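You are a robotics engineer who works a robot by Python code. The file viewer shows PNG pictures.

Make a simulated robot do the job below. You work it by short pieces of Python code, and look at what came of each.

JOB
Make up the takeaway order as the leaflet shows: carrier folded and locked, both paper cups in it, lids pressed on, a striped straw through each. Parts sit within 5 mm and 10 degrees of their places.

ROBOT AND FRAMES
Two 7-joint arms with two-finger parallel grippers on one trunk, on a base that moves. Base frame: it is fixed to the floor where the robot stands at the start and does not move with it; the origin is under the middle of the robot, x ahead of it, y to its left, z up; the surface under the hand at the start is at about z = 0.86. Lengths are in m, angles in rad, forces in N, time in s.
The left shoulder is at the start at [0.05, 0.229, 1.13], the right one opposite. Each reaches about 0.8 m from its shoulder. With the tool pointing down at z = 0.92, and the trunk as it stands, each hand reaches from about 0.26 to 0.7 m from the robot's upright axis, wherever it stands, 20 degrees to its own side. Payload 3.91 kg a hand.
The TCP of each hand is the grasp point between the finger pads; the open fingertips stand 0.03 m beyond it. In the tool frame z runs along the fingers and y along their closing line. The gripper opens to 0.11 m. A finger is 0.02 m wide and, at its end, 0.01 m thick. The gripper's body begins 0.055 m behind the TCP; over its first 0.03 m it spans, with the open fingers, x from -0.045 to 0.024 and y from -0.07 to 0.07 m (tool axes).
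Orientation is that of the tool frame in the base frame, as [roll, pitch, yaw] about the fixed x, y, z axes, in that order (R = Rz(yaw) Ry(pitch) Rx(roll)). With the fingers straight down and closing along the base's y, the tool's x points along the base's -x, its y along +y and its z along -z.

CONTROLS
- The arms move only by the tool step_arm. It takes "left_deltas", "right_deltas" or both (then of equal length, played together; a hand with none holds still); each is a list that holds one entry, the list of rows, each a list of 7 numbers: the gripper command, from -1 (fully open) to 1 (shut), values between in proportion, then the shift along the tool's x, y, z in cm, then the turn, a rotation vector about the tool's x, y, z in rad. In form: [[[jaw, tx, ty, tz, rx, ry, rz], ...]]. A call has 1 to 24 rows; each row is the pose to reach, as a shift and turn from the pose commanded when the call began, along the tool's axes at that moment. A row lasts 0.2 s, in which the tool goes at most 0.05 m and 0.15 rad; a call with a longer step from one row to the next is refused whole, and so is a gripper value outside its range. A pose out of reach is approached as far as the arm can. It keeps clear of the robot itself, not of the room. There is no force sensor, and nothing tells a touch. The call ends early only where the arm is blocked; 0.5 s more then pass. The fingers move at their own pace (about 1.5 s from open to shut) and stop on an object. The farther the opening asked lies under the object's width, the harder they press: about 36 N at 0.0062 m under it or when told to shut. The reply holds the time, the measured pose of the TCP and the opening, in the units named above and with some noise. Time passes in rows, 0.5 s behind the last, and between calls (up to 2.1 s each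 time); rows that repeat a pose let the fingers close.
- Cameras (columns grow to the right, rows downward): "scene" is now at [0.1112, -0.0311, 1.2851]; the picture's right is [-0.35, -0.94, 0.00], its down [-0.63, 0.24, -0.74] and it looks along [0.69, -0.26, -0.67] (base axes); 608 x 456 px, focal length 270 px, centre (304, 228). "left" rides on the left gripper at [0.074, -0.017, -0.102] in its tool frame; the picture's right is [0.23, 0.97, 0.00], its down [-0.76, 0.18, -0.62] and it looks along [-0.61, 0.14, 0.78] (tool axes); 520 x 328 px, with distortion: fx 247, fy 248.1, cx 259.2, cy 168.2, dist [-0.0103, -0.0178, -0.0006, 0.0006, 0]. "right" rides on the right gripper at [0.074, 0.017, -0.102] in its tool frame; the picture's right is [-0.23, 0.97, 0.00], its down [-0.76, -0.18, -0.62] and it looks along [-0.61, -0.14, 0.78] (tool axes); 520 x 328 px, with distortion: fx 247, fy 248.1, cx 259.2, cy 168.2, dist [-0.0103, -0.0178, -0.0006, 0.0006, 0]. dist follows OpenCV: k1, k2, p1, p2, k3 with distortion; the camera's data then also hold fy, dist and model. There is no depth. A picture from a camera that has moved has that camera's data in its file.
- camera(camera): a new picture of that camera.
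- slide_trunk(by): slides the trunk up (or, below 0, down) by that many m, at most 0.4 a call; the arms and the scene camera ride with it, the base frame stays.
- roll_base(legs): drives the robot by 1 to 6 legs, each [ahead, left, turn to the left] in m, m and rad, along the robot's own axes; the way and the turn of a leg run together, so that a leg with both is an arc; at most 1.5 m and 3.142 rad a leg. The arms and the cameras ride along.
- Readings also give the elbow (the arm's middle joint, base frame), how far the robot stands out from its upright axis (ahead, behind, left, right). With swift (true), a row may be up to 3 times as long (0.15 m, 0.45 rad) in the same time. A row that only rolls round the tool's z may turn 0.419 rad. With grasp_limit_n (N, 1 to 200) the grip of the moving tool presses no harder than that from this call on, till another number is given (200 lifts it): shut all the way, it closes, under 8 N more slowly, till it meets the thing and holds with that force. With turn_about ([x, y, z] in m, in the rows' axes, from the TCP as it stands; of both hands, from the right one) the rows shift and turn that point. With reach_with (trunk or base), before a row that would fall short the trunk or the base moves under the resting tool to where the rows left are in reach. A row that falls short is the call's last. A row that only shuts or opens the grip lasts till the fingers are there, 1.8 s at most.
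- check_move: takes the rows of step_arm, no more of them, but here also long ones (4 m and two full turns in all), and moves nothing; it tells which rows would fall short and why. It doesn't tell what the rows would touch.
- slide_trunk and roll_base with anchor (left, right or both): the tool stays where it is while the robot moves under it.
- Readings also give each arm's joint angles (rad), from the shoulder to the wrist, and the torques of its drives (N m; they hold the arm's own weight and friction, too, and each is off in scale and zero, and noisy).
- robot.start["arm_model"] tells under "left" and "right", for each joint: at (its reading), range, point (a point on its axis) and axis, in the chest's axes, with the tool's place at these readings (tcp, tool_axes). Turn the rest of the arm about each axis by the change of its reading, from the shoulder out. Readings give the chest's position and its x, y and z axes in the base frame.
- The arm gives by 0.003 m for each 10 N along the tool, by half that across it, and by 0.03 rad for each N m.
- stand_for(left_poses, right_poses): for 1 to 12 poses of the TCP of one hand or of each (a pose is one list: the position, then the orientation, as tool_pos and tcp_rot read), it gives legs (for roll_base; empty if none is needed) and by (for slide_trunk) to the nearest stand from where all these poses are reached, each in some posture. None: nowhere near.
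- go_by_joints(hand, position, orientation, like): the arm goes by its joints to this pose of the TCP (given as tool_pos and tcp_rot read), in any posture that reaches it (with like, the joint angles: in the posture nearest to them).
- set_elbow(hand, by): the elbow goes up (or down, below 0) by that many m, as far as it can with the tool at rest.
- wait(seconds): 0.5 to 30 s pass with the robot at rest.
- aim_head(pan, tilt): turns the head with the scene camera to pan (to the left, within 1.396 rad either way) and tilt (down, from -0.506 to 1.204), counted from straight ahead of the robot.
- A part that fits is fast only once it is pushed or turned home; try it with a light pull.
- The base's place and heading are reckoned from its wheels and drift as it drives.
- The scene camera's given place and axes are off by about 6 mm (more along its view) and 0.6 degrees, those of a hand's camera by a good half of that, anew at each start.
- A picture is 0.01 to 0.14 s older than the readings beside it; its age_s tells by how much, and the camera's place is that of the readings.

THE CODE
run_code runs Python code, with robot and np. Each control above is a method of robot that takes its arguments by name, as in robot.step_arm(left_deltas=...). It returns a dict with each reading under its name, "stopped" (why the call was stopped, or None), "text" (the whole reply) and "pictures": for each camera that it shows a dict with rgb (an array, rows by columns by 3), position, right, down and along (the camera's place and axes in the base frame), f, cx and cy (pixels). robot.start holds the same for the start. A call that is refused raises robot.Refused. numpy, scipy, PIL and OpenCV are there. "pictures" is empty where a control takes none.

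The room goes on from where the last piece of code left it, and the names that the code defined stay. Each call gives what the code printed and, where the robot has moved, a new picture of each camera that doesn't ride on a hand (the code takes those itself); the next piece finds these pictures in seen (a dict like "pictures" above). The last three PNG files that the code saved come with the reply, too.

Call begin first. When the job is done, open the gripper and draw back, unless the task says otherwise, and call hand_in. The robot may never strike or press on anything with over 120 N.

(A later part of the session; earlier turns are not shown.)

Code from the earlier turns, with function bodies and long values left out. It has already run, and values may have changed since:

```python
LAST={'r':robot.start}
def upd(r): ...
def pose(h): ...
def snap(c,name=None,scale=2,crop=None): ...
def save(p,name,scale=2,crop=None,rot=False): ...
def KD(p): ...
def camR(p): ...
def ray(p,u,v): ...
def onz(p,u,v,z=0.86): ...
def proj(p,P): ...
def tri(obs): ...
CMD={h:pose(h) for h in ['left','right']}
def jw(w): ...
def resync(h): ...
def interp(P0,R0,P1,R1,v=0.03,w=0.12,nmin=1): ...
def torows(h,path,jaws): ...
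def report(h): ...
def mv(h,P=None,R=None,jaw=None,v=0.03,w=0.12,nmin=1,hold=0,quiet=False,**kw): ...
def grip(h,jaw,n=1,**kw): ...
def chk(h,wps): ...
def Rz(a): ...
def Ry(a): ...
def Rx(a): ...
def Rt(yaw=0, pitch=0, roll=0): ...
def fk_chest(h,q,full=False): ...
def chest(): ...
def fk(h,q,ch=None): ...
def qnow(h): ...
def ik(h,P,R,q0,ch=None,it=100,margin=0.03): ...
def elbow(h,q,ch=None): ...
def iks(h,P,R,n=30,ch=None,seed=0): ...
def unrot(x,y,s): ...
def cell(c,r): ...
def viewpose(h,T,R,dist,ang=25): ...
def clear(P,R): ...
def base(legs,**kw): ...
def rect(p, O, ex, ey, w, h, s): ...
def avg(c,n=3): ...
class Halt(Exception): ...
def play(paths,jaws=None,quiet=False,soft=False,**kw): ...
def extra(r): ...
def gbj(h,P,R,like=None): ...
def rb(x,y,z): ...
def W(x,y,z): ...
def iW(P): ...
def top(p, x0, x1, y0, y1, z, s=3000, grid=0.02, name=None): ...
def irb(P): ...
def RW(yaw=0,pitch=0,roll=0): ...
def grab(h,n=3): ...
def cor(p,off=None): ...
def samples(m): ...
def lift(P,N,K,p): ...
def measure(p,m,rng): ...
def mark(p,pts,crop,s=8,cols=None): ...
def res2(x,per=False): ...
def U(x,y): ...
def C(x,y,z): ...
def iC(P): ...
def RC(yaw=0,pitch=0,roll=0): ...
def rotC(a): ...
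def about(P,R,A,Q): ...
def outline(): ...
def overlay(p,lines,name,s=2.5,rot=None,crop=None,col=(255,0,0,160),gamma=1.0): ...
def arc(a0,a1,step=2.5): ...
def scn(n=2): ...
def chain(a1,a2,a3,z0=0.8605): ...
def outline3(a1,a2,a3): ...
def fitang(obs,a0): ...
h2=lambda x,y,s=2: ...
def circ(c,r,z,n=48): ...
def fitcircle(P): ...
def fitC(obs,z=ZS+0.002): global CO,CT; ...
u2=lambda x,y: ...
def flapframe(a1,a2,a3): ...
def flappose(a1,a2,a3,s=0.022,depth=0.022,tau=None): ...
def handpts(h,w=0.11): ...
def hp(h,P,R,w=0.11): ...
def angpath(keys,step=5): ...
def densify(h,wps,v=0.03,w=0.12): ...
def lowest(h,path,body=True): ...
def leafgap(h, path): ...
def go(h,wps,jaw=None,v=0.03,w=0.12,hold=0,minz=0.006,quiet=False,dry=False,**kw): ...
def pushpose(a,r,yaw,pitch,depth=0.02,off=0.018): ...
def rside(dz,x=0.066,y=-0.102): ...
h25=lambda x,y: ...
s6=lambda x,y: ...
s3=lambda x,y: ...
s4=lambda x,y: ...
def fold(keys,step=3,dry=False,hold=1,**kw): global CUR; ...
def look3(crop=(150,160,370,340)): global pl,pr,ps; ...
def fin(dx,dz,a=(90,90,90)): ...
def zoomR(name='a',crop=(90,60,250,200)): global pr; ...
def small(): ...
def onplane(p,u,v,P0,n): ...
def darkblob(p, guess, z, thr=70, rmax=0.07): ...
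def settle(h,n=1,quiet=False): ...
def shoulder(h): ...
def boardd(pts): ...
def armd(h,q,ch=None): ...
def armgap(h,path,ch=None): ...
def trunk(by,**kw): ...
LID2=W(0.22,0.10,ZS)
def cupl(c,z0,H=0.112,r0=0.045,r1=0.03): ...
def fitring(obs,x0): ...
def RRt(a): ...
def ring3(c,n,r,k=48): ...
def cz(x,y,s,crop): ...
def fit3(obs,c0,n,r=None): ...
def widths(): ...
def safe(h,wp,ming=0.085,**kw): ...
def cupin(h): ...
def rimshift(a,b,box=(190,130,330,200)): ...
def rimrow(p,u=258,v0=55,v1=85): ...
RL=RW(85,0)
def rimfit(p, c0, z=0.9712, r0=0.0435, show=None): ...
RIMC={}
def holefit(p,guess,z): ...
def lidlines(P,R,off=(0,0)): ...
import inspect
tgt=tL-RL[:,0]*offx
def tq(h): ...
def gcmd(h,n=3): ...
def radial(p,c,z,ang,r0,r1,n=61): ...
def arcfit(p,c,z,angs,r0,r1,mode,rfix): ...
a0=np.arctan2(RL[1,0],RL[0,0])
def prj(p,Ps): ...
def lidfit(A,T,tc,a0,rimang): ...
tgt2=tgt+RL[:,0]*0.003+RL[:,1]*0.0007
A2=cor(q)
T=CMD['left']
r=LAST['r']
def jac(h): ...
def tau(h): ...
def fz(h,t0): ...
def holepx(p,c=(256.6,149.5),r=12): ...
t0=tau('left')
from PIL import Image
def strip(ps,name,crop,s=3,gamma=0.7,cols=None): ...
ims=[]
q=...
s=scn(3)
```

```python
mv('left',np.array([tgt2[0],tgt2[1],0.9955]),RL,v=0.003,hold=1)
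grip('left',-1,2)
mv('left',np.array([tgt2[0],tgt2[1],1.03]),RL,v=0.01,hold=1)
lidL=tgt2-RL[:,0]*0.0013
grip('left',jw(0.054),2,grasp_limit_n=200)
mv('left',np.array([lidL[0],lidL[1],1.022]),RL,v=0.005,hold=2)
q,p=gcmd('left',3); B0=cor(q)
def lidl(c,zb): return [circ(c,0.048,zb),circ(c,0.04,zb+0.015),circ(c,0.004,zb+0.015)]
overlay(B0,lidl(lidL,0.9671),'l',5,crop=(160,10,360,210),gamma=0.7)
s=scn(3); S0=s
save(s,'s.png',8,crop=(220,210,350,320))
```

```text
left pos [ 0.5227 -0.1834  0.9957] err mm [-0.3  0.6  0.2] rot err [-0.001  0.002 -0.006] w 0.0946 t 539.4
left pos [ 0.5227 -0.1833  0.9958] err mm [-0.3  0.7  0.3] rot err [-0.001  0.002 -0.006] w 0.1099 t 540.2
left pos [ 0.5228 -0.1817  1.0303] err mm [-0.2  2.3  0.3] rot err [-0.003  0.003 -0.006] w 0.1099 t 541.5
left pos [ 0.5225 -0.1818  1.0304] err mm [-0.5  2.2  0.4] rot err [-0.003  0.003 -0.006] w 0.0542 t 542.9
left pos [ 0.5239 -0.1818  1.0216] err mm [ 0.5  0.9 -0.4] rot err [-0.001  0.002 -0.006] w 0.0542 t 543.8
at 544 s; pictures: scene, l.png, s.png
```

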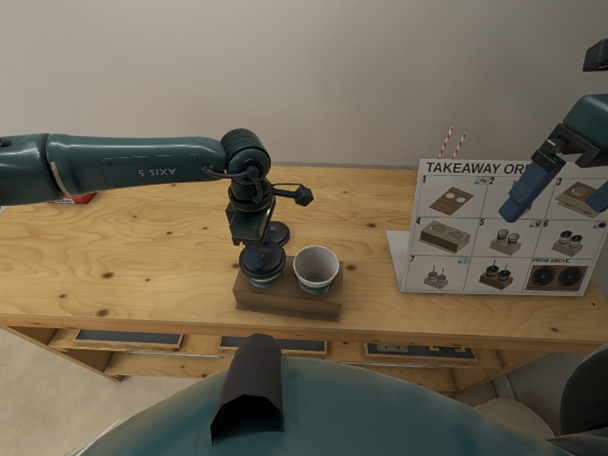

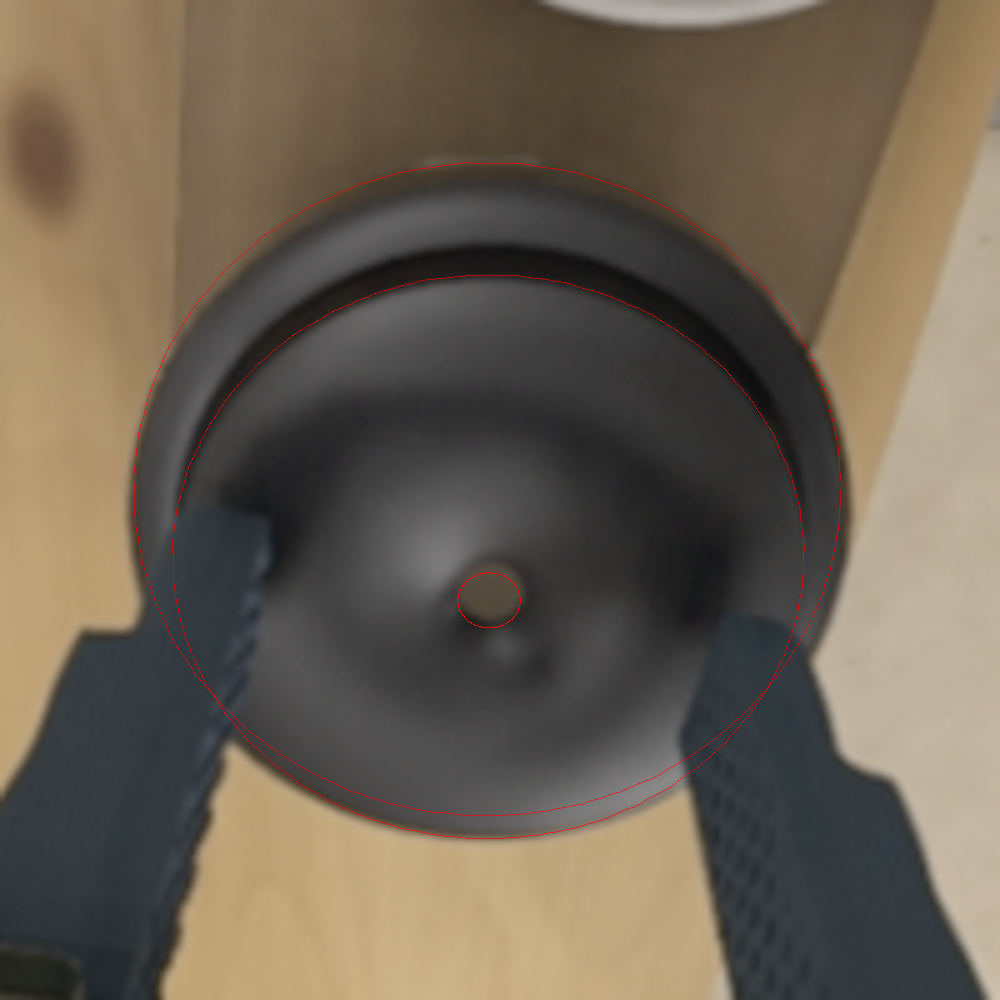

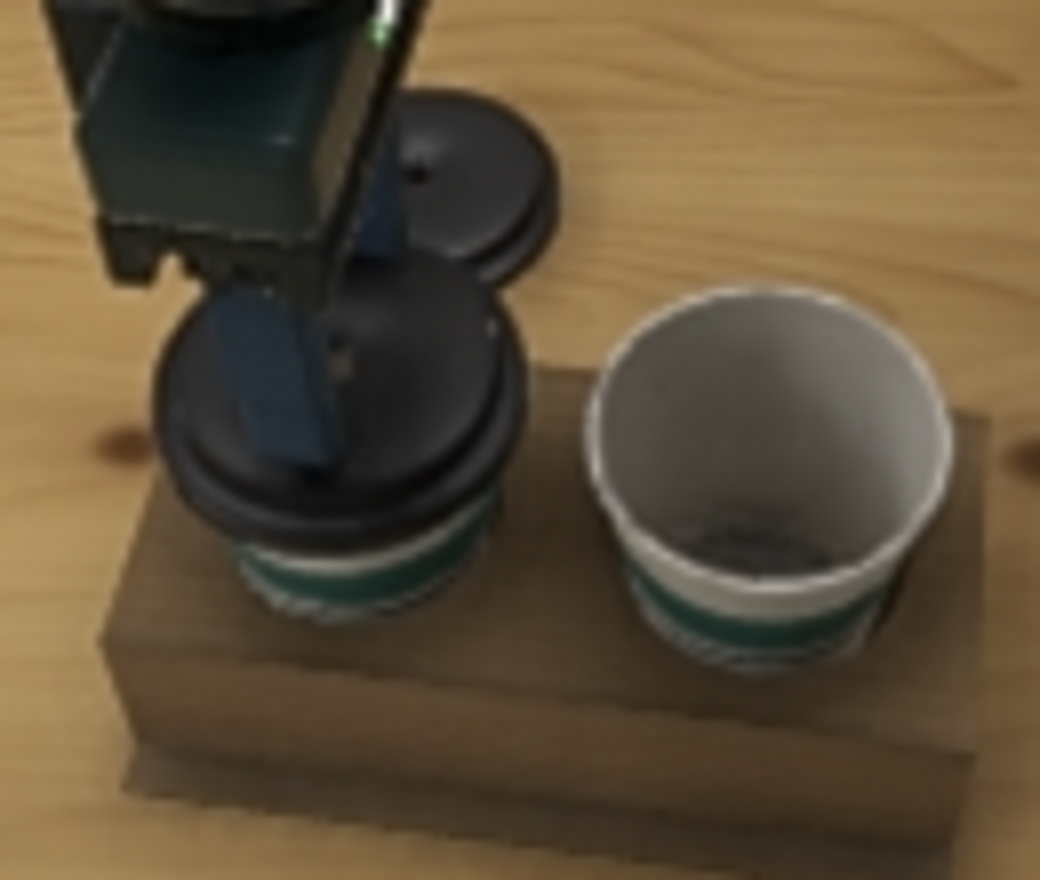

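```python
mv('left',np.array([lidL[0],lidL[1],1.018]),RL,v=0.002,hold=1)
t0=tau('left'); ims=[]
for z in [1.015,1.013,1.011,1.009,1.007,1.005,1.003]:
    mv('left',np.array([lidL[0],lidL[1],z]),RL,v=0.002,hold=1,quiet=True)
    F,d=fz('left',t0)
    print(z,'actual %.4f'%pose('left')[0][2],F,d)
    q,p=gcmd('left',2); ims.append(cor(q))
    if F[2]<-32: break
strip(ims[1:],'st.png',(160,10,360,210),2.5,cols=3)
s=scn(3)
save(s,'s.png',8,crop=(220,210,350,320))
```

```text
left pos [ 0.5229 -0.1818  1.0192] err mm [-0.5  0.9  1.2] rot err [-0.001  0.002 -0.006] w 0.0542 t 544.5
1.015 actual 1.0156 [-0.7  0.6  0.9] [ 0.22  0.14  0.06  0.18  0.08  0.08 -0.02]
1.013 actual 1.0153 [-0.5  0.2 -2. ] [-0.83 -0.02 -0.83  0.13  0.06  0.03  0.03]
1.011 actual 1.0152 [ 0.1  0.2 -3.9] [-1.32 -0.01 -1.54 -0.06  0.03 -0.02  0.  ]
1.009 actual 1.0151 [-1.1  0.3 -6.6] [-2.67 -0.05 -2.57  0.49  0.15 -0.2   0.01]
1.007 actual 1.0155 [-1.1  1.4 -8.9] [-3.27  0.38 -3.88  0.52  0.01 -0.29  0.05]
1.005 actual 1.0154 [  1.3  -1.2 -13.7] [-4.62 -0.37 -4.52 -0.17 -0.14 -0.57 -0.02]
1.003 actual 1.0154 [ -0.3   0.6 -15.2] [-5.53  0.2  -5.74  0.36 -0.05 -0.51  0.  ]
at 548 s; pictures: scene, st.png, s.png
```

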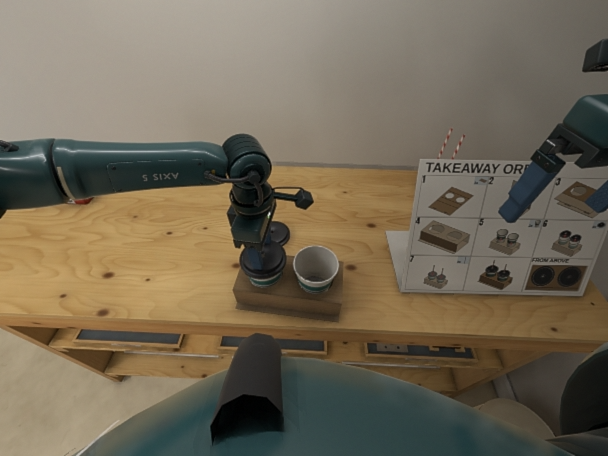

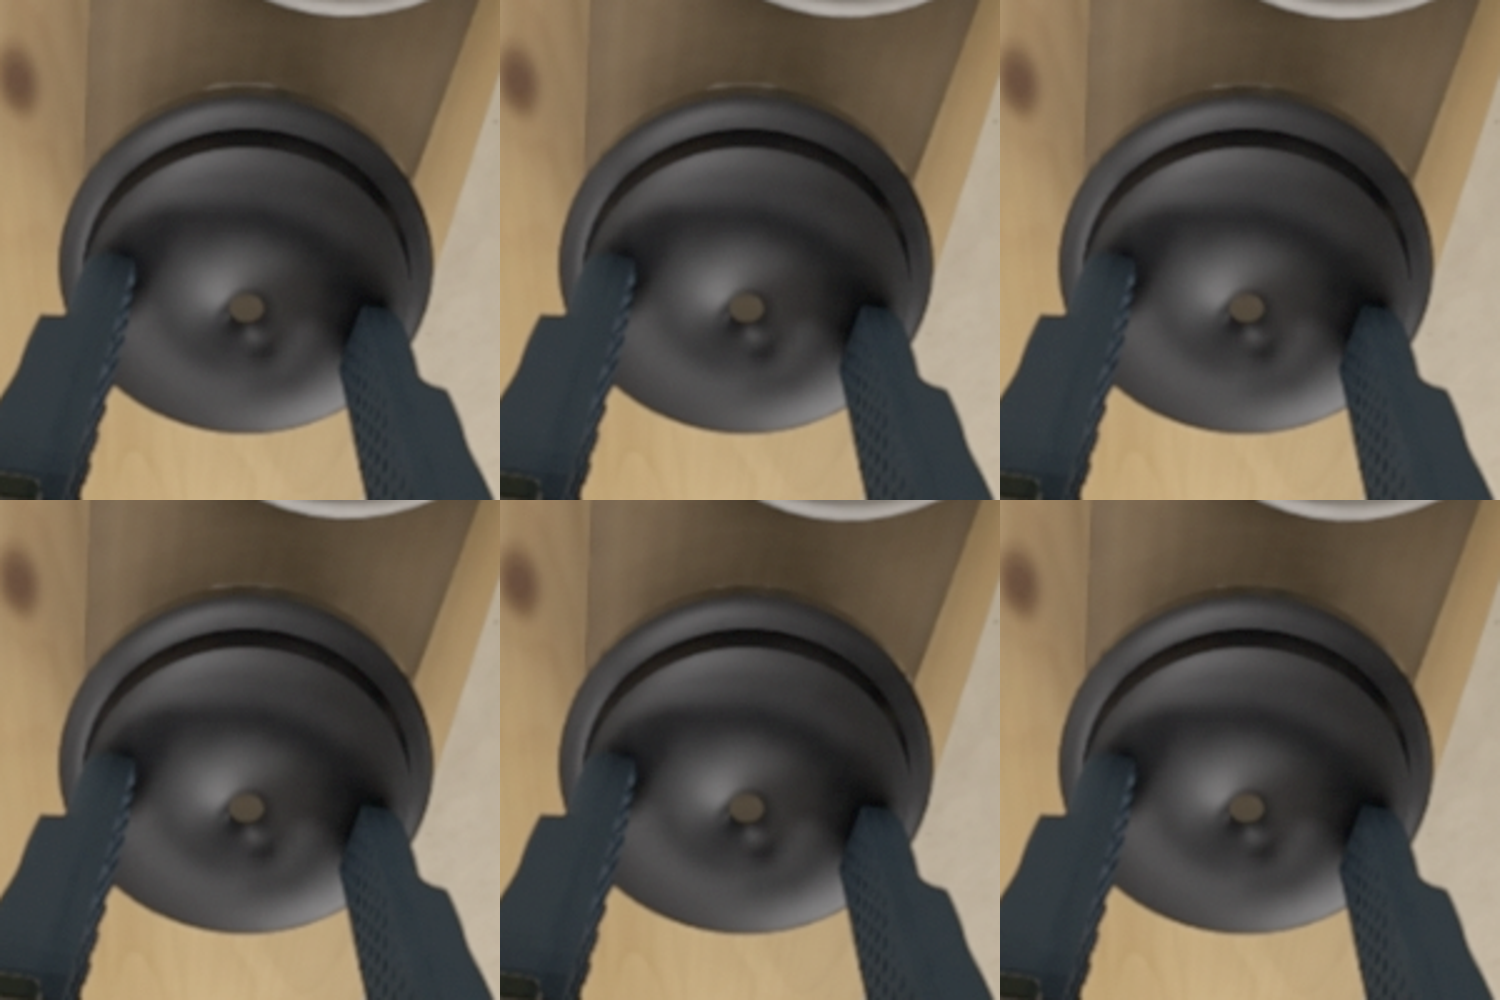

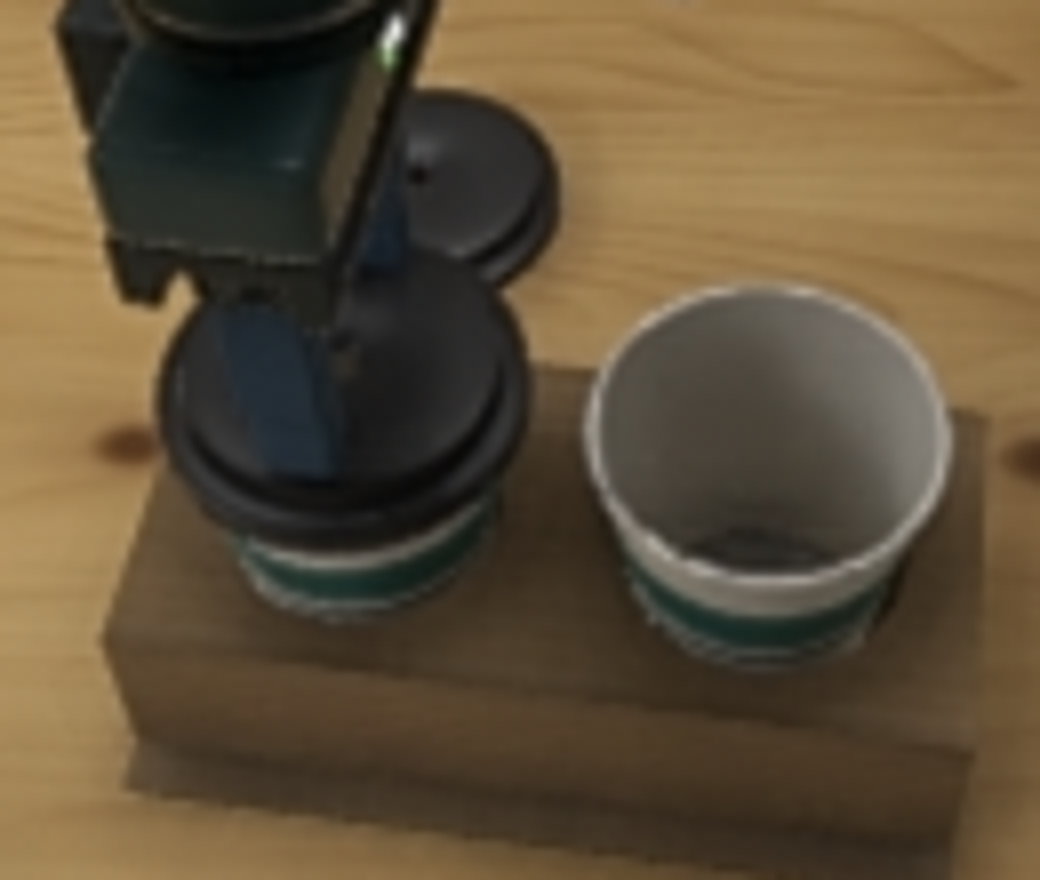

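```python
mv('left',np.array([lidL[0],lidL[1],1.024]),RL,v=0.004,hold=1)
grip('left',-1,2)
q,p=gcmd('left',3); B1=cor(q)
def lidpos(A,c,zb,a0):
    o=[]
    for nm,dz,an,r0,r1,mode,rf in [('far',0.006,np.r_[120:241:8],0.043,0.054,'up',0.047),('topnear',0.015,np.r_[-63:64:7],0.036,0.043,'down',0.04)]:
        cc,res,_=arcfit(A,c,zb+dz,a0+np.radians(an),r0,r1,mode,rf)
        print(nm,np.round((cc-c[:2])*1000,2),np.abs(res).mean().round(2)); o.append(cc)
    return np.r_[np.mean(o,0),0]
cL=lidpos(B1,lidL,0.9675,a0)
g=cL+RL[:,1]*0.00045
mv('left',np.array([g[0],g[1],0.997]),RL,v=0.008,hold=1)
grip('left',1,2,grasp_limit_n=6)
S1=scn(3); t0=tau('left'); q,p=gcmd('left',2); C0=cor(q)
mv('left',np.array([g[0],g[1],1.006]),RL,v=0.002,hold=2)
print(fz('left',t0))
S2=scn(3); q,p=gcmd('left',2); C1=cor(q)
strip([S1,S2],'s.png',(225,215,345,320),6,gamma=0.8)
strip([C0,C1],'st.png',(160,10,360,210),3)
```

```text
left pos [ 0.5239 -0.1804  1.0245] err mm [0.5 2.3 0.5] rot err [-0.003  0.003 -0.006] w 0.0542 t 549.8
left pos [ 0.5239 -0.1803  1.0248] err mm [0.5 2.4 0.8] rot err [-0.003  0.003 -0.006] w 0.1104 t 551.2
far [-0.27 -0.51] 0.13
topnear [-0.23 -0.8 ] 0.13
left pos [ 0.5228 -0.1817  0.9975] err mm [0.1 1.6 0.5] rot err [-0.003  0.003 -0.006] w 0.1104 t 552.4
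left pos [ 0.5227 -0.1815  0.9975] err mm [0.  1.8 0.5] rot err [-0.003  0.003 -0.006] w 0.0947 t 554.0
left pos [ 0.5234 -0.1811  1.0073] err mm [0.7 2.2 1.3] rot err [-0.003  0.003 -0.006] w 0.0947 t 555.5
(array([ 0.2, -0.1,  0.1]), array([ 0.16, -0.06,  0.01, -0.09, -0.01,  0.02, -0.01]))
at 556 s; pictures: scene, s.png, st.png
```

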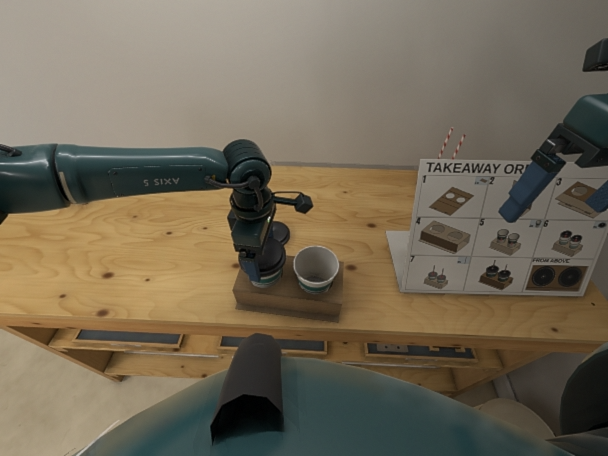

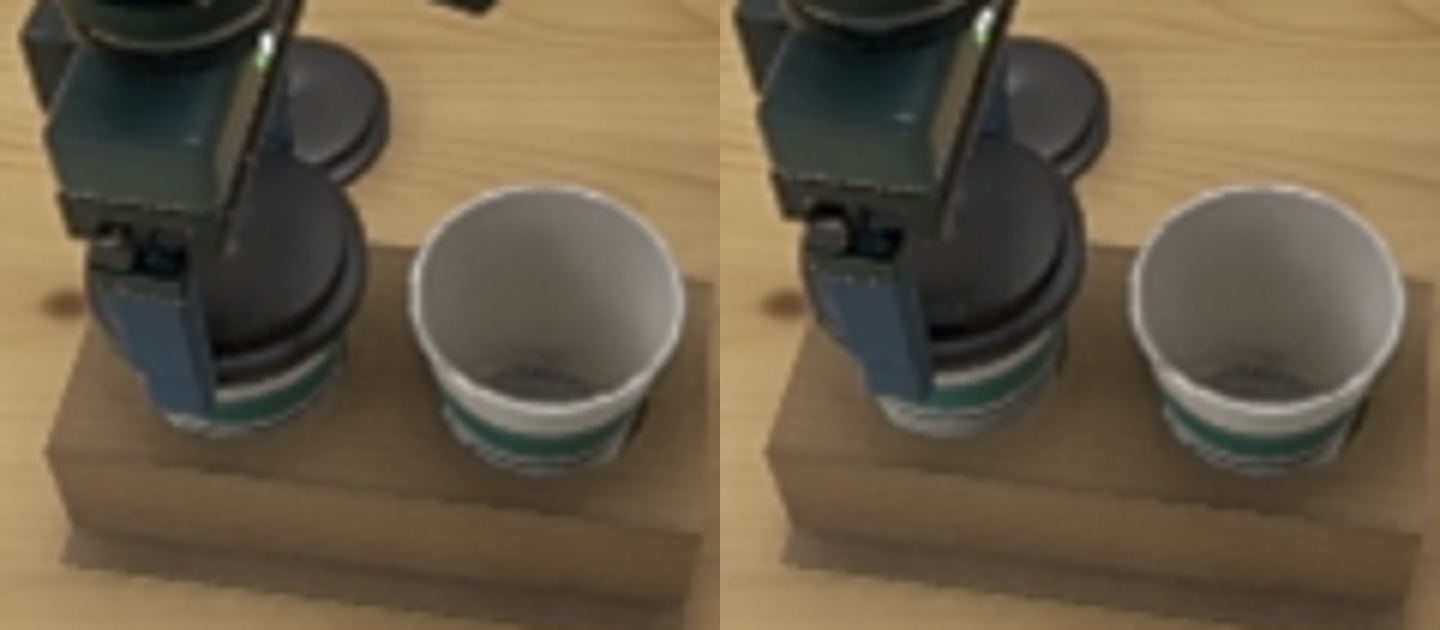

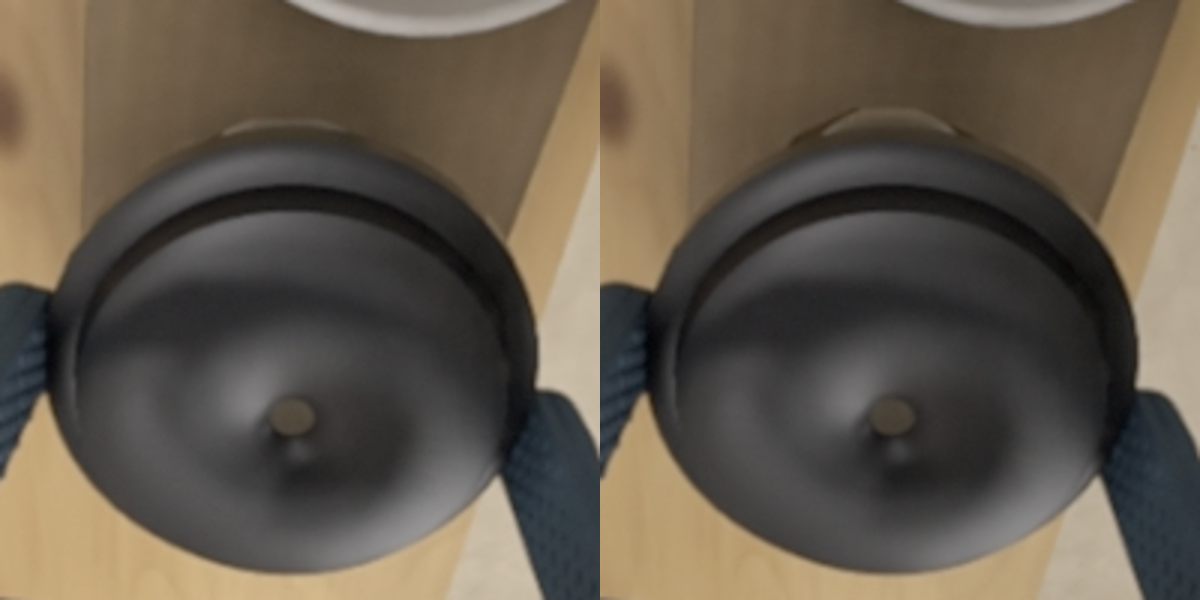

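```python
mv('left',np.array([g[0],g[1],0.9955]),RL,v=0.002,hold=1)
print(fz('left',t0))
grip('left',-1,2)
mv('left',np.array([g[0],g[1],1.026]),RL,v=0.008,hold=1)
grip('left',jw(0.054),2,grasp_limit_n=200)
q,p=gcmd('left',3); B2=cor(q)
mv('left',np.array([cL[0],cL[1],1.018]),RL,v=0.003,hold=1)
t0=tau('left'); ims=[]
for z in [1.012,1.006,1.002,0.999,0.997,0.995]:
    ok=mv('left',np.array([cL[0],cL[1],z]),RL,v=0.002,hold=1,quiet=True)
    F,d=fz('left',t0)
    print(z,ok,'actual %.4f'%pose('left')[0][2],F,d)
    q,p=gcmd('left',2); ims.append(cor(q))
    if F[2]<-25 or not ok: break
S3=scn(2)
mv('left',np.array([cL[0],cL[1],1.026]),RL,v=0.004,hold=2)
q,p=gcmd('left',3); B3=cor(q)
S4=scn(2)
strip([B2,B3],'st.png',(160,10,360,210),3)
strip([S3,S4],'s.png',(225,215,345,320),6,gamma=0.8)
```

```text
left pos [ 0.523  -0.1821  0.9961] err mm [0.3 1.2 0.6] rot err [-0.004  0.002 -0.006] w 0.0947 t 557.0
(array([-1.1,  1.2, -1.7]), array([-0.81,  0.29, -1.17,  0.4 , -0.04,  0.08,  0.06]))
left pos [ 0.5225 -0.181   0.9971] err mm [-0.2  2.3  1.6] rot err [-0.004  0.002 -0.006] w 0.1102 t 558.0
left pos [ 0.5227 -0.1822  1.0263] err mm [0.  1.1 0.3] rot err [-0.004  0.002 -0.006] w 0.1102 t 559.2
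left pos [ 0.5226 -0.1821  1.0265] err mm [-0.1  1.2  0.5] rot err [-0.004  0.002 -0.006] w 0.0541 t 560.6
left pos [ 0.5238 -0.1815  1.0171] err mm [ 0.7  1.9 -0.9] rot err [-0.004  0.002 -0.006] w 0.0541 t 561.8
1.012 True actual 1.0150 [-2.3  2.1 -2.5] [-1.28  0.55 -1.91  0.87  0.23 -0.14  0.1 ]
1.006 True actual 1.0147 [  1.6  -0.2 -13.9] [-4.78  0.27 -4.59 -0.35 -0.27 -0.49  0.02]
1.002 True actual 1.0147 [  0.2   0.5 -17.6] [-6.26  0.25 -6.47  0.15 -0.05 -0.62  0.02]
0.999 True actual 1.0151 [  1.3  -0.9 -23.2] [-8.02 -0.3  -8.11 -0.06 -0.2  -0.83  0.05]
0.997 True actual 1.0150 [  1.7  -1.4 -26.3] [-8.94 -0.47 -9.18 -0.07 -0.24 -1.07  0.05]
left pos [ 0.5236 -0.1809  1.0274] err mm [0.5 2.5 1.4] rot err [-0.006  0.004 -0.005] w 0.0541 t 567.7
at 568 s; pictures: scene, st.png, s.png
```

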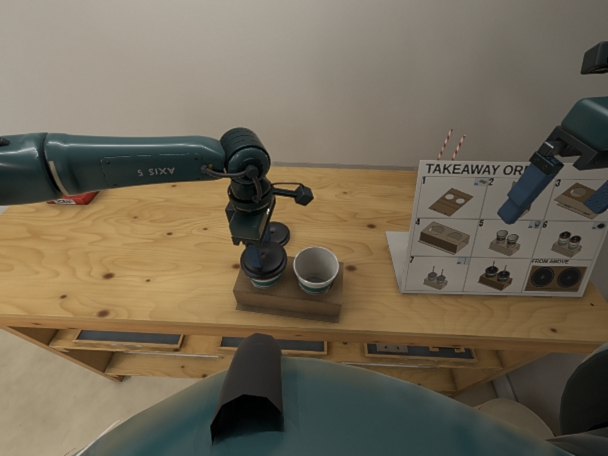

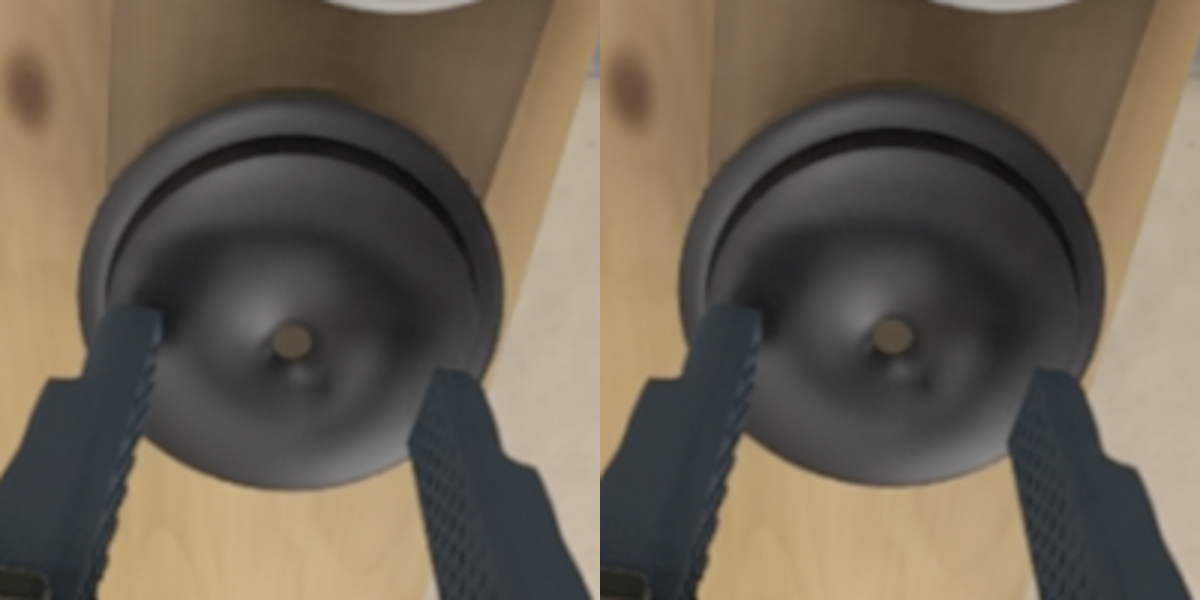

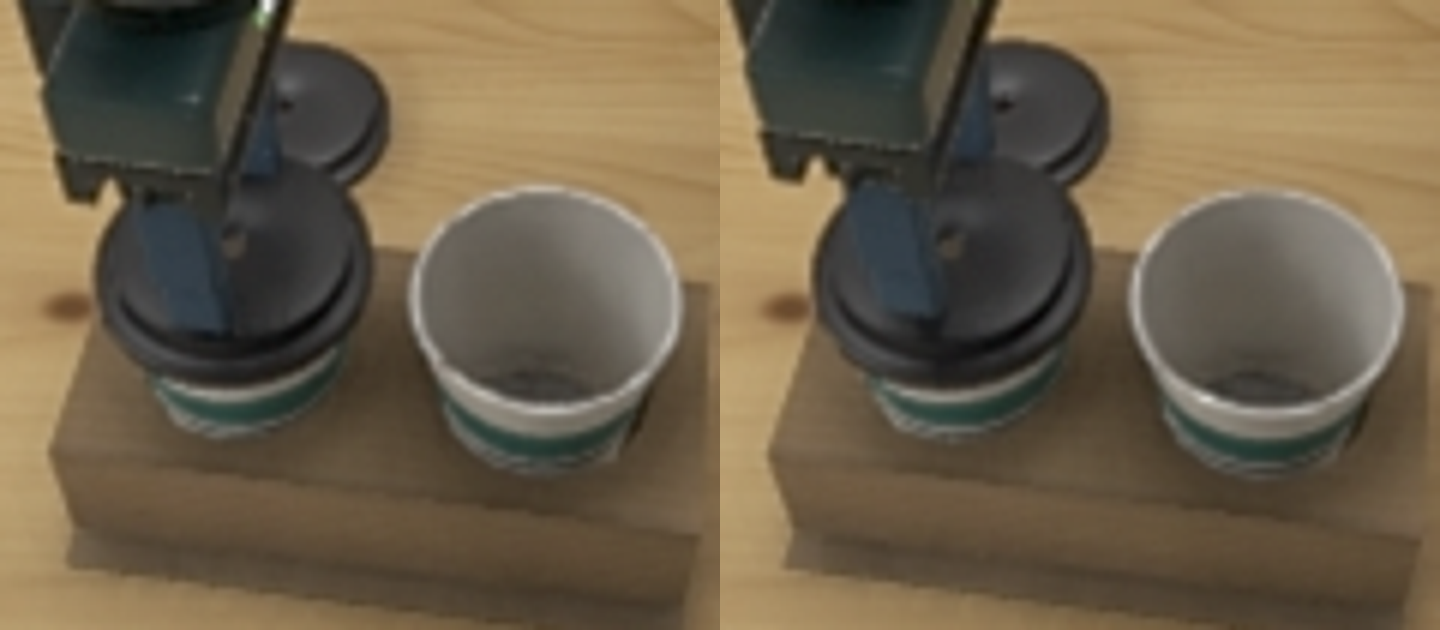

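```python
mv('left',np.array([cL[0],cL[1],1.06]),RL,jaw=-1,v=0.015,hold=1)
print(iW(LID2), iW(shoulder('left')), iW(shoulder('right')))
for yaw in [85,60,45]:
    for z in [1.04,0.891]:
        P=np.array([LID2[0],LID2[1],z])
        r=iks('left',P,RW(yaw,0),n=8)
        print(yaw,z,len(r) if r is not None else None)
from scipy.spatial.transform import Rotation as Rot
def pl(P,R): return list(map(float,P))+list(map(float,Rot.from_matrix(R).as_euler('xyz')))
r=robot.stand_for(left_poses=[pl([LID2[0],LID2[1],0.891],RL),pl([LID2[0],LID2[1],1.04],RL),pl([RIMC['R'][0],RIMC['R'][1],0.995],RL),pl([RIMC['R'][0],RIMC['R'][1],1.06],RL)])
print(r['text'])
print(LAST['r']['robot x, y, heading'],LAST['r']['stands out'],LAST['r']['chest position'],LAST['r']['trunk travel left (down, up)'])
```

```text
left pos [ 0.5242 -0.1812  1.0613] err mm [1.1 2.2 1.3] rot err [-0.007  0.003 -0.005] w 0.1098 t 568.9
[0.22  0.1   0.858] [-0.8844  0.2959  1.2839] [-0.699  -0.1229  1.2839]
85 1.04 3
85 0.891 0
60 1.04 4
60 0.891 0
45 1.04 4
45 0.891 0
legs: [[0.0, 0.0, -0.524]]
by: -0.1
[0.0786, -0.2208, 0.032] [0.516, 0.295, 0.361, 0.599] [0.0776, -0.2147, 1.2839] [-0.501, 0.002]
at 569 s; pictures: scene
```

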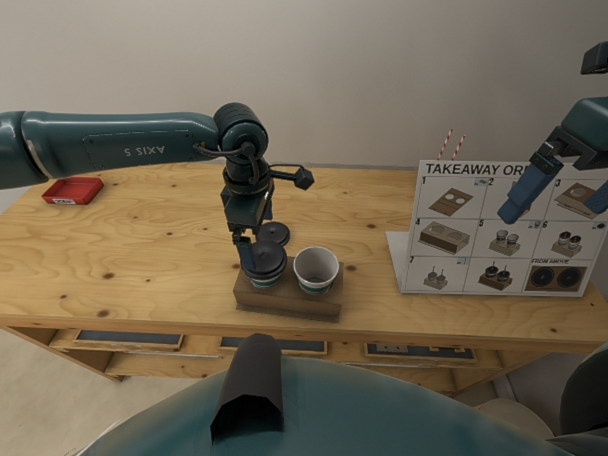

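```python
print(iW(LAST['r']['left_elbow']),iW(LAST['r']['right_elbow']))
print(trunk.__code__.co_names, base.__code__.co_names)
trunk(-0.15,anchor='both')
report('left'); report('right')
print(iW(LAST['r']['left_elbow']),iW(LAST['r']['right_elbow']),LAST['r']['chest position'])
print(CMD['left'][0],CMD['right'][0])
print(chk('left',[(np.array([LID2[0],LID2[1],1.06]),RL),(np.array([LID2[0],LID2[1],0.95]),RL),(np.array([LID2[0],LID2[1],0.891]),RL)]))
```

```text
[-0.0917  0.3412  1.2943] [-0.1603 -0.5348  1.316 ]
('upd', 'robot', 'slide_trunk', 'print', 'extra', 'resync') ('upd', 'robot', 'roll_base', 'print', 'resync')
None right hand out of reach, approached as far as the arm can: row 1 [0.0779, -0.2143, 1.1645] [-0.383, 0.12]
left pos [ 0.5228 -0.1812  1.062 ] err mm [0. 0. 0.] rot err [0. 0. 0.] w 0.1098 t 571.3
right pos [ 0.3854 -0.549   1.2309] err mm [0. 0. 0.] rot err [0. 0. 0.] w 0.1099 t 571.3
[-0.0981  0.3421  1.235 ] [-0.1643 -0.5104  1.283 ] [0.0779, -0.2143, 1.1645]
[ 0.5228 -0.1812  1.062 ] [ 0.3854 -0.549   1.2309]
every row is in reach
at 571 s; pictures: scene
```

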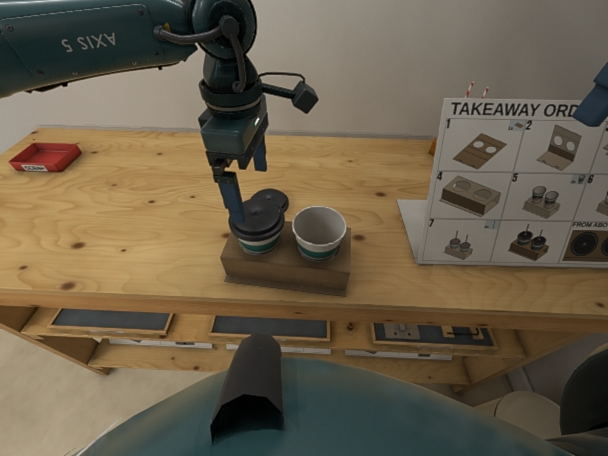

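```python
def resync2(h,n=5):
    Ps=[];Rs=[]
    for i in range(n):
        settle(h,1,quiet=True); P_,R_=pose(h); Ps.append(P_); Rs.append(R_)
    Pm=np.mean(Ps,0); Rm=Rot.from_matrix(np.array(Rs)).mean().as_matrix()
    print('resync',h,np.round((Pm-CMD[h][0])*1000,1),np.round(Rot.from_matrix(Rm@CMD[h][1].T).as_rotvec(),4),'sd',np.round(np.std(Ps,0)*1000,1))
    CMD[h]=(Pm,Rm)
l2=np.array([LID2[0],LID2[1],0])
go('left',[(l2+[0,0,1.06],RL),(l2+[0,0,0.93],RL)],v=0.025,hold=1)
resync2('left',4)
mv('left',l2+[0,0,0.925],RL,v=0.005,hold=2)
q,p=gcmd('left',3); D0=cor(q)
c2=lidpos(D0,l2,0.8595,a0)
c2=lidpos(D0,c2,0.8595,a0)
print(iW(c2))
overlay(D0,lidl(c2,0.8595),'l',5,crop=(160,10,360,210),gamma=0.7)
print(iW(LAST['r']['left_elbow']))
```

```text
left pos [ 0.678  -0.1973  0.9287] err mm [-0.   1.5 -1.3] rot err [0.003 0.004 0.005] w 0.1098 t 574.4
resync left [ 0.3 -0.1  0. ] [-0.0001 -0.0005 -0.0005] sd [0.4 0.7 0.4]
left pos [ 0.6795 -0.1974  0.9263] err mm [1.5 1.4 1.3] rot err [0.002 0.003 0.002] w 0.1098 t 577.3
far [ 0.84 -2.59] 0.2
topnear [ 0.63 -2.85] 0.23
far [0.2 0.1] 0.24
topnear [ 0.25 -0.53] 0.06
[0.2215 0.0973 0.    ]
[-0.0601  0.2093  1.1463]
at 577 s; pictures: scene, l.png
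```

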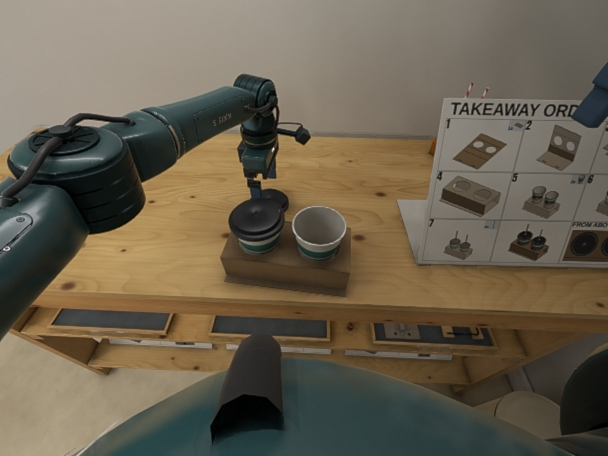

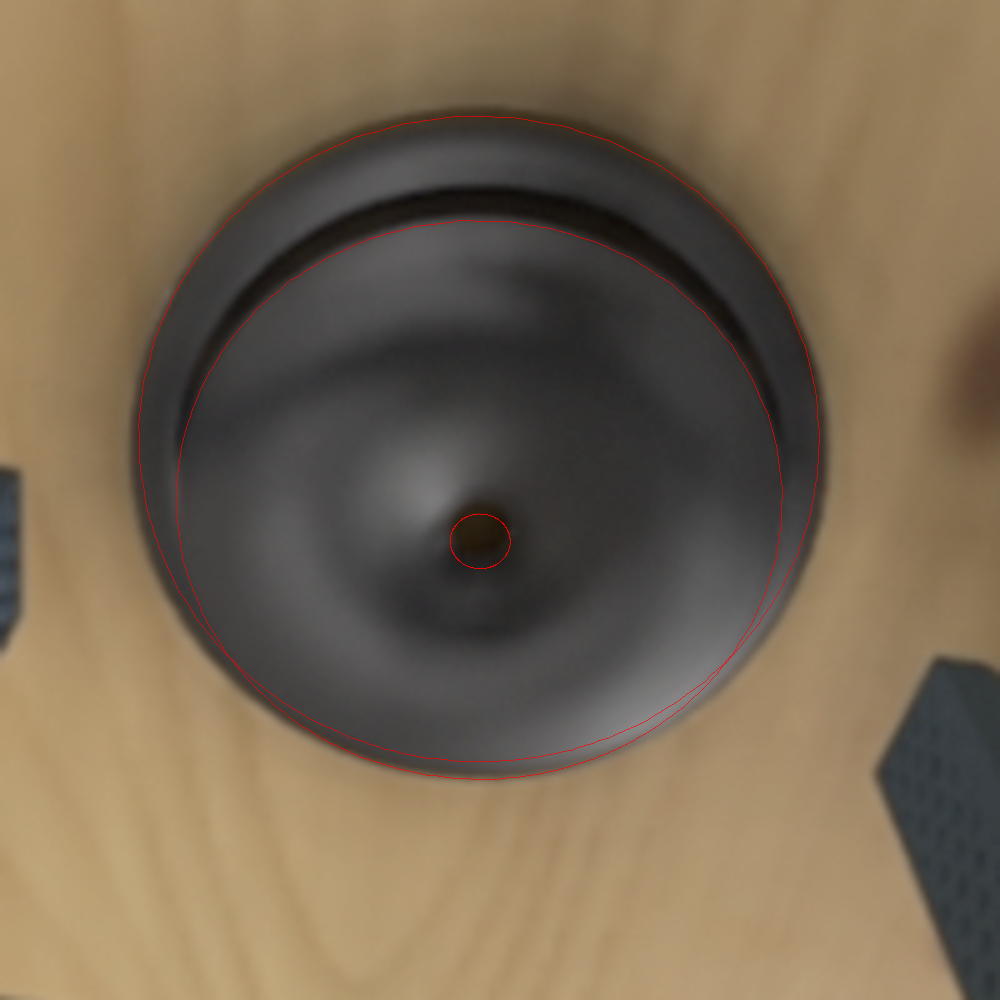

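```python
g2=c2+RL[:,1]*0.00045
mv('left',g2+[0,0,0.915],RL,jaw=jw(0.054),v=0.005,hold=6)
mv('left',g2+[0,0,0.912],RL,v=0.002,hold=1,quiet=True)
t0=tau('left')
for z in [0.909,0.907,0.905,0.903,0.901]:
    mv('left',g2+[0,0,z],RL,v=0.002,hold=1,quiet=True)
    F,d=fz('left',t0); print(z,'actual %.4f'%pose('left')[0][2],F)
    if F[2]<-3.5: break
mv('left',g2+[0,0,0.915],RL,v=0.004,hold=1)
grip('left',-1,2)
mv('left',g2+[0,0,0.8915],RL,v=0.005,hold=2)
grip('left',1,2,grasp_limit_n=8)
print(pose('left')[0])
q,p=gcmd('left',3); D1=cor(q)
overlay(D1,lidlines(*CMD['left'],(0,-0.00045)),'l',5,crop=(160,10,360,210),gamma=0.7)
```

```text
left pos [ 0.6795 -0.2007  0.914 ] err mm [ 0.9  0.9 -1. ] rot err [0.002 0.003 0.002] w 0.054 t 579.2
0.909 actual 0.9063 [ 1.1 -0.6 -0.5]
0.907 actual 0.9059 [ 1.4 -0.6 -2.1]
0.905 actual 0.9058 [ 1.6 -1.  -4.4]
left pos [ 0.6786 -0.2016  0.9134] err mm [ 0.   0.  -1.6] rot err [0.004 0.004 0.002] w 0.0538 t 582.7
left pos [ 0.6786 -0.2015  0.9136] err mm [ 0.   0.1 -1.4] rot err [0.004 0.004 0.002] w 0.11 t 584.1
left pos [ 0.6785 -0.201   0.8923] err mm [-0.1  0.6  0.8] rot err [0.004 0.002 0.002] w 0.11 t 585.6
left pos [ 0.6783 -0.2013  0.8888] err mm [-0.3  0.3 -2.7] rot err [0.004 0.002 0.002] w 0.0965 t 587.2
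[ 0.6783 -0.2013  0.8888]
at 587 s; pictures: scene, l.png
```

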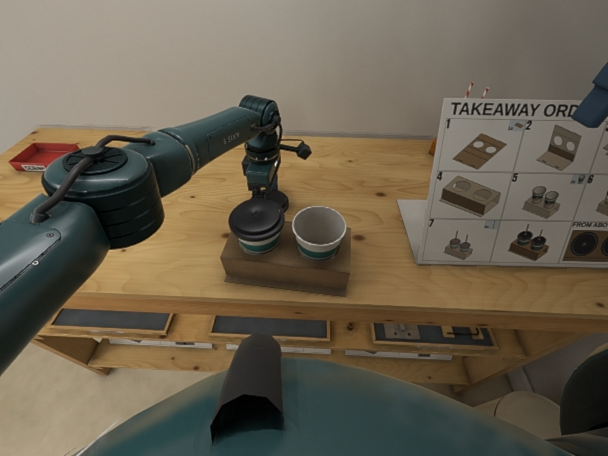

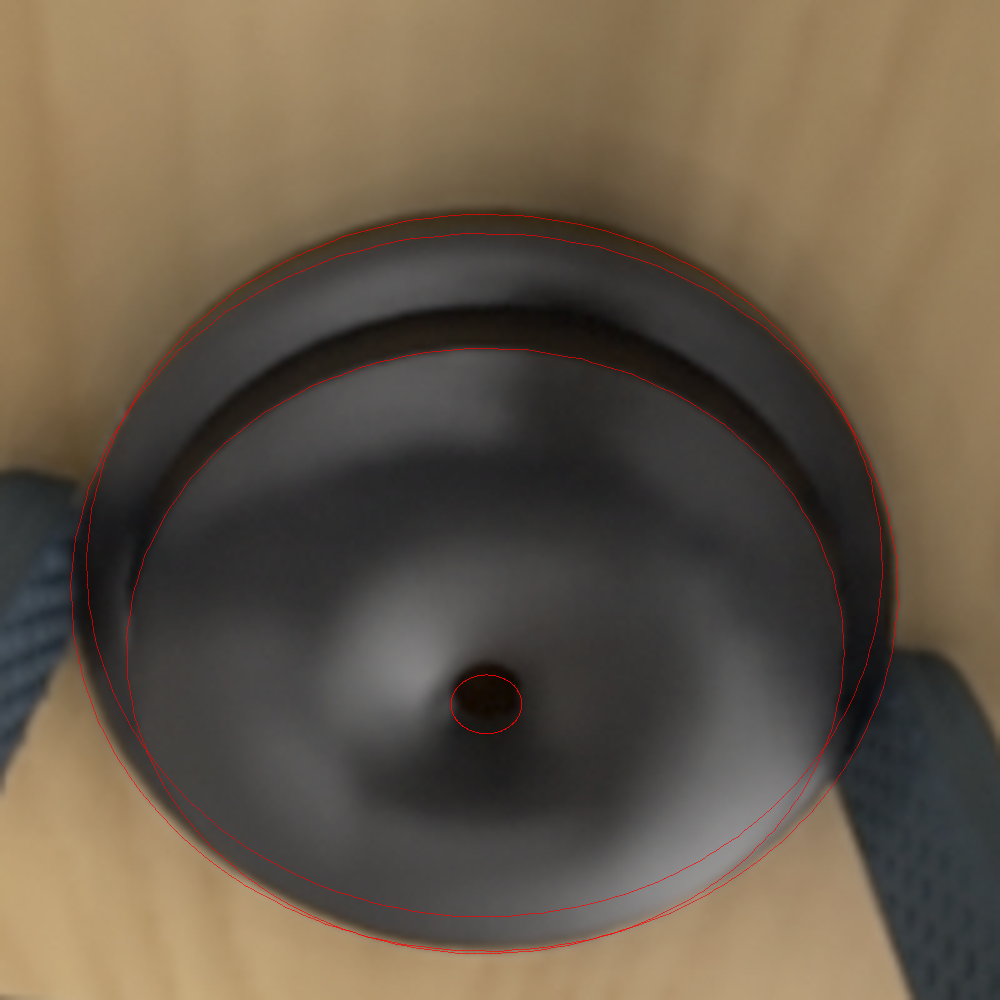

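```python
mv('left',g2+[0,0,0.91],RL,v=0.005,hold=2)
q,p=gcmd('left',3); D2=cor(q)
tR=RIMC['R']+RL[:,0]*0.002
go('left',[(g2+[0,0,1.06],RL),(tR+[0,0,1.06],RL)],v=0.025,hold=3)
q,p=gcmd('left',4); D3=cor(q)
T=CMD['left']
o=lidfit(D3,T,T[0],a0,np.r_[-54:-24:4,3:42:4])
overlay(D3,[circ(T[0],0.0455,0.9705)]+lidlines(T[0],T[1],(0,-0.00045)),'l',5,crop=(160,10,360,210),gamma=0.7)
strip([D1,D2],'st.png',(160,10,360,210),3)
```

```text
left pos [ 0.677  -0.2009  0.9091] err mm [-1.6  0.7 -0.9] rot err [0.002 0.002 0.002] w 0.0965 t 588.5
left pos [ 0.4972 -0.2888  1.0592] err mm [-1.2 -0.1 -0.8] rot err [0.004 0.002 0.002] w 0.0965 t 592.2
rim ridge [0.91 1.37] [ 4.1  5.   0.9 -0.2 -0.7 -0.1 -0.2 -0.1 -0.1 -0.1 -0.   0.  -0.   0.1
 -0.   0.1  0.1  0.2]
rim down [0.92 1.07] [-2.7  0.5  0.2  0.  -0.3 -0.1 -0.2 -0.3  0.7  1.5  1.9  1.9 -0.7  0.4
 -0.1 -0.3 -0.4 -0.3]
lid near [ 0.52 -0.36] [ 0.9  0.1  0.  -0.3 -0.4 -0.2 -0.1  0.   0.1 -2.1  0.1  0.1  0.2  0.4
  0.1  0.1  0.2 -0.9 -0.3]
lid far [-0.6 -0.5] [ 0.  -0.1 -0.2 -0.3  3.3  5.3 -0.8 -0.5 -0.2 -0.1  5.8  6.  -3.7  0.8
  0.7  2.6 -0.3 -0.4 -0.3 -0.2 -0. ]
lid topnear [-0.19 -0.33] [ 0.2 -0.2  0.   0.1 -0.  -0.  -0.   0.1  0.1  0.  -0.1 -0.  -0.1 -0.1
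 -0.   0.1  0.   0.  -0. ]
at 592 s; pictures: scene, l.png, st.png
```

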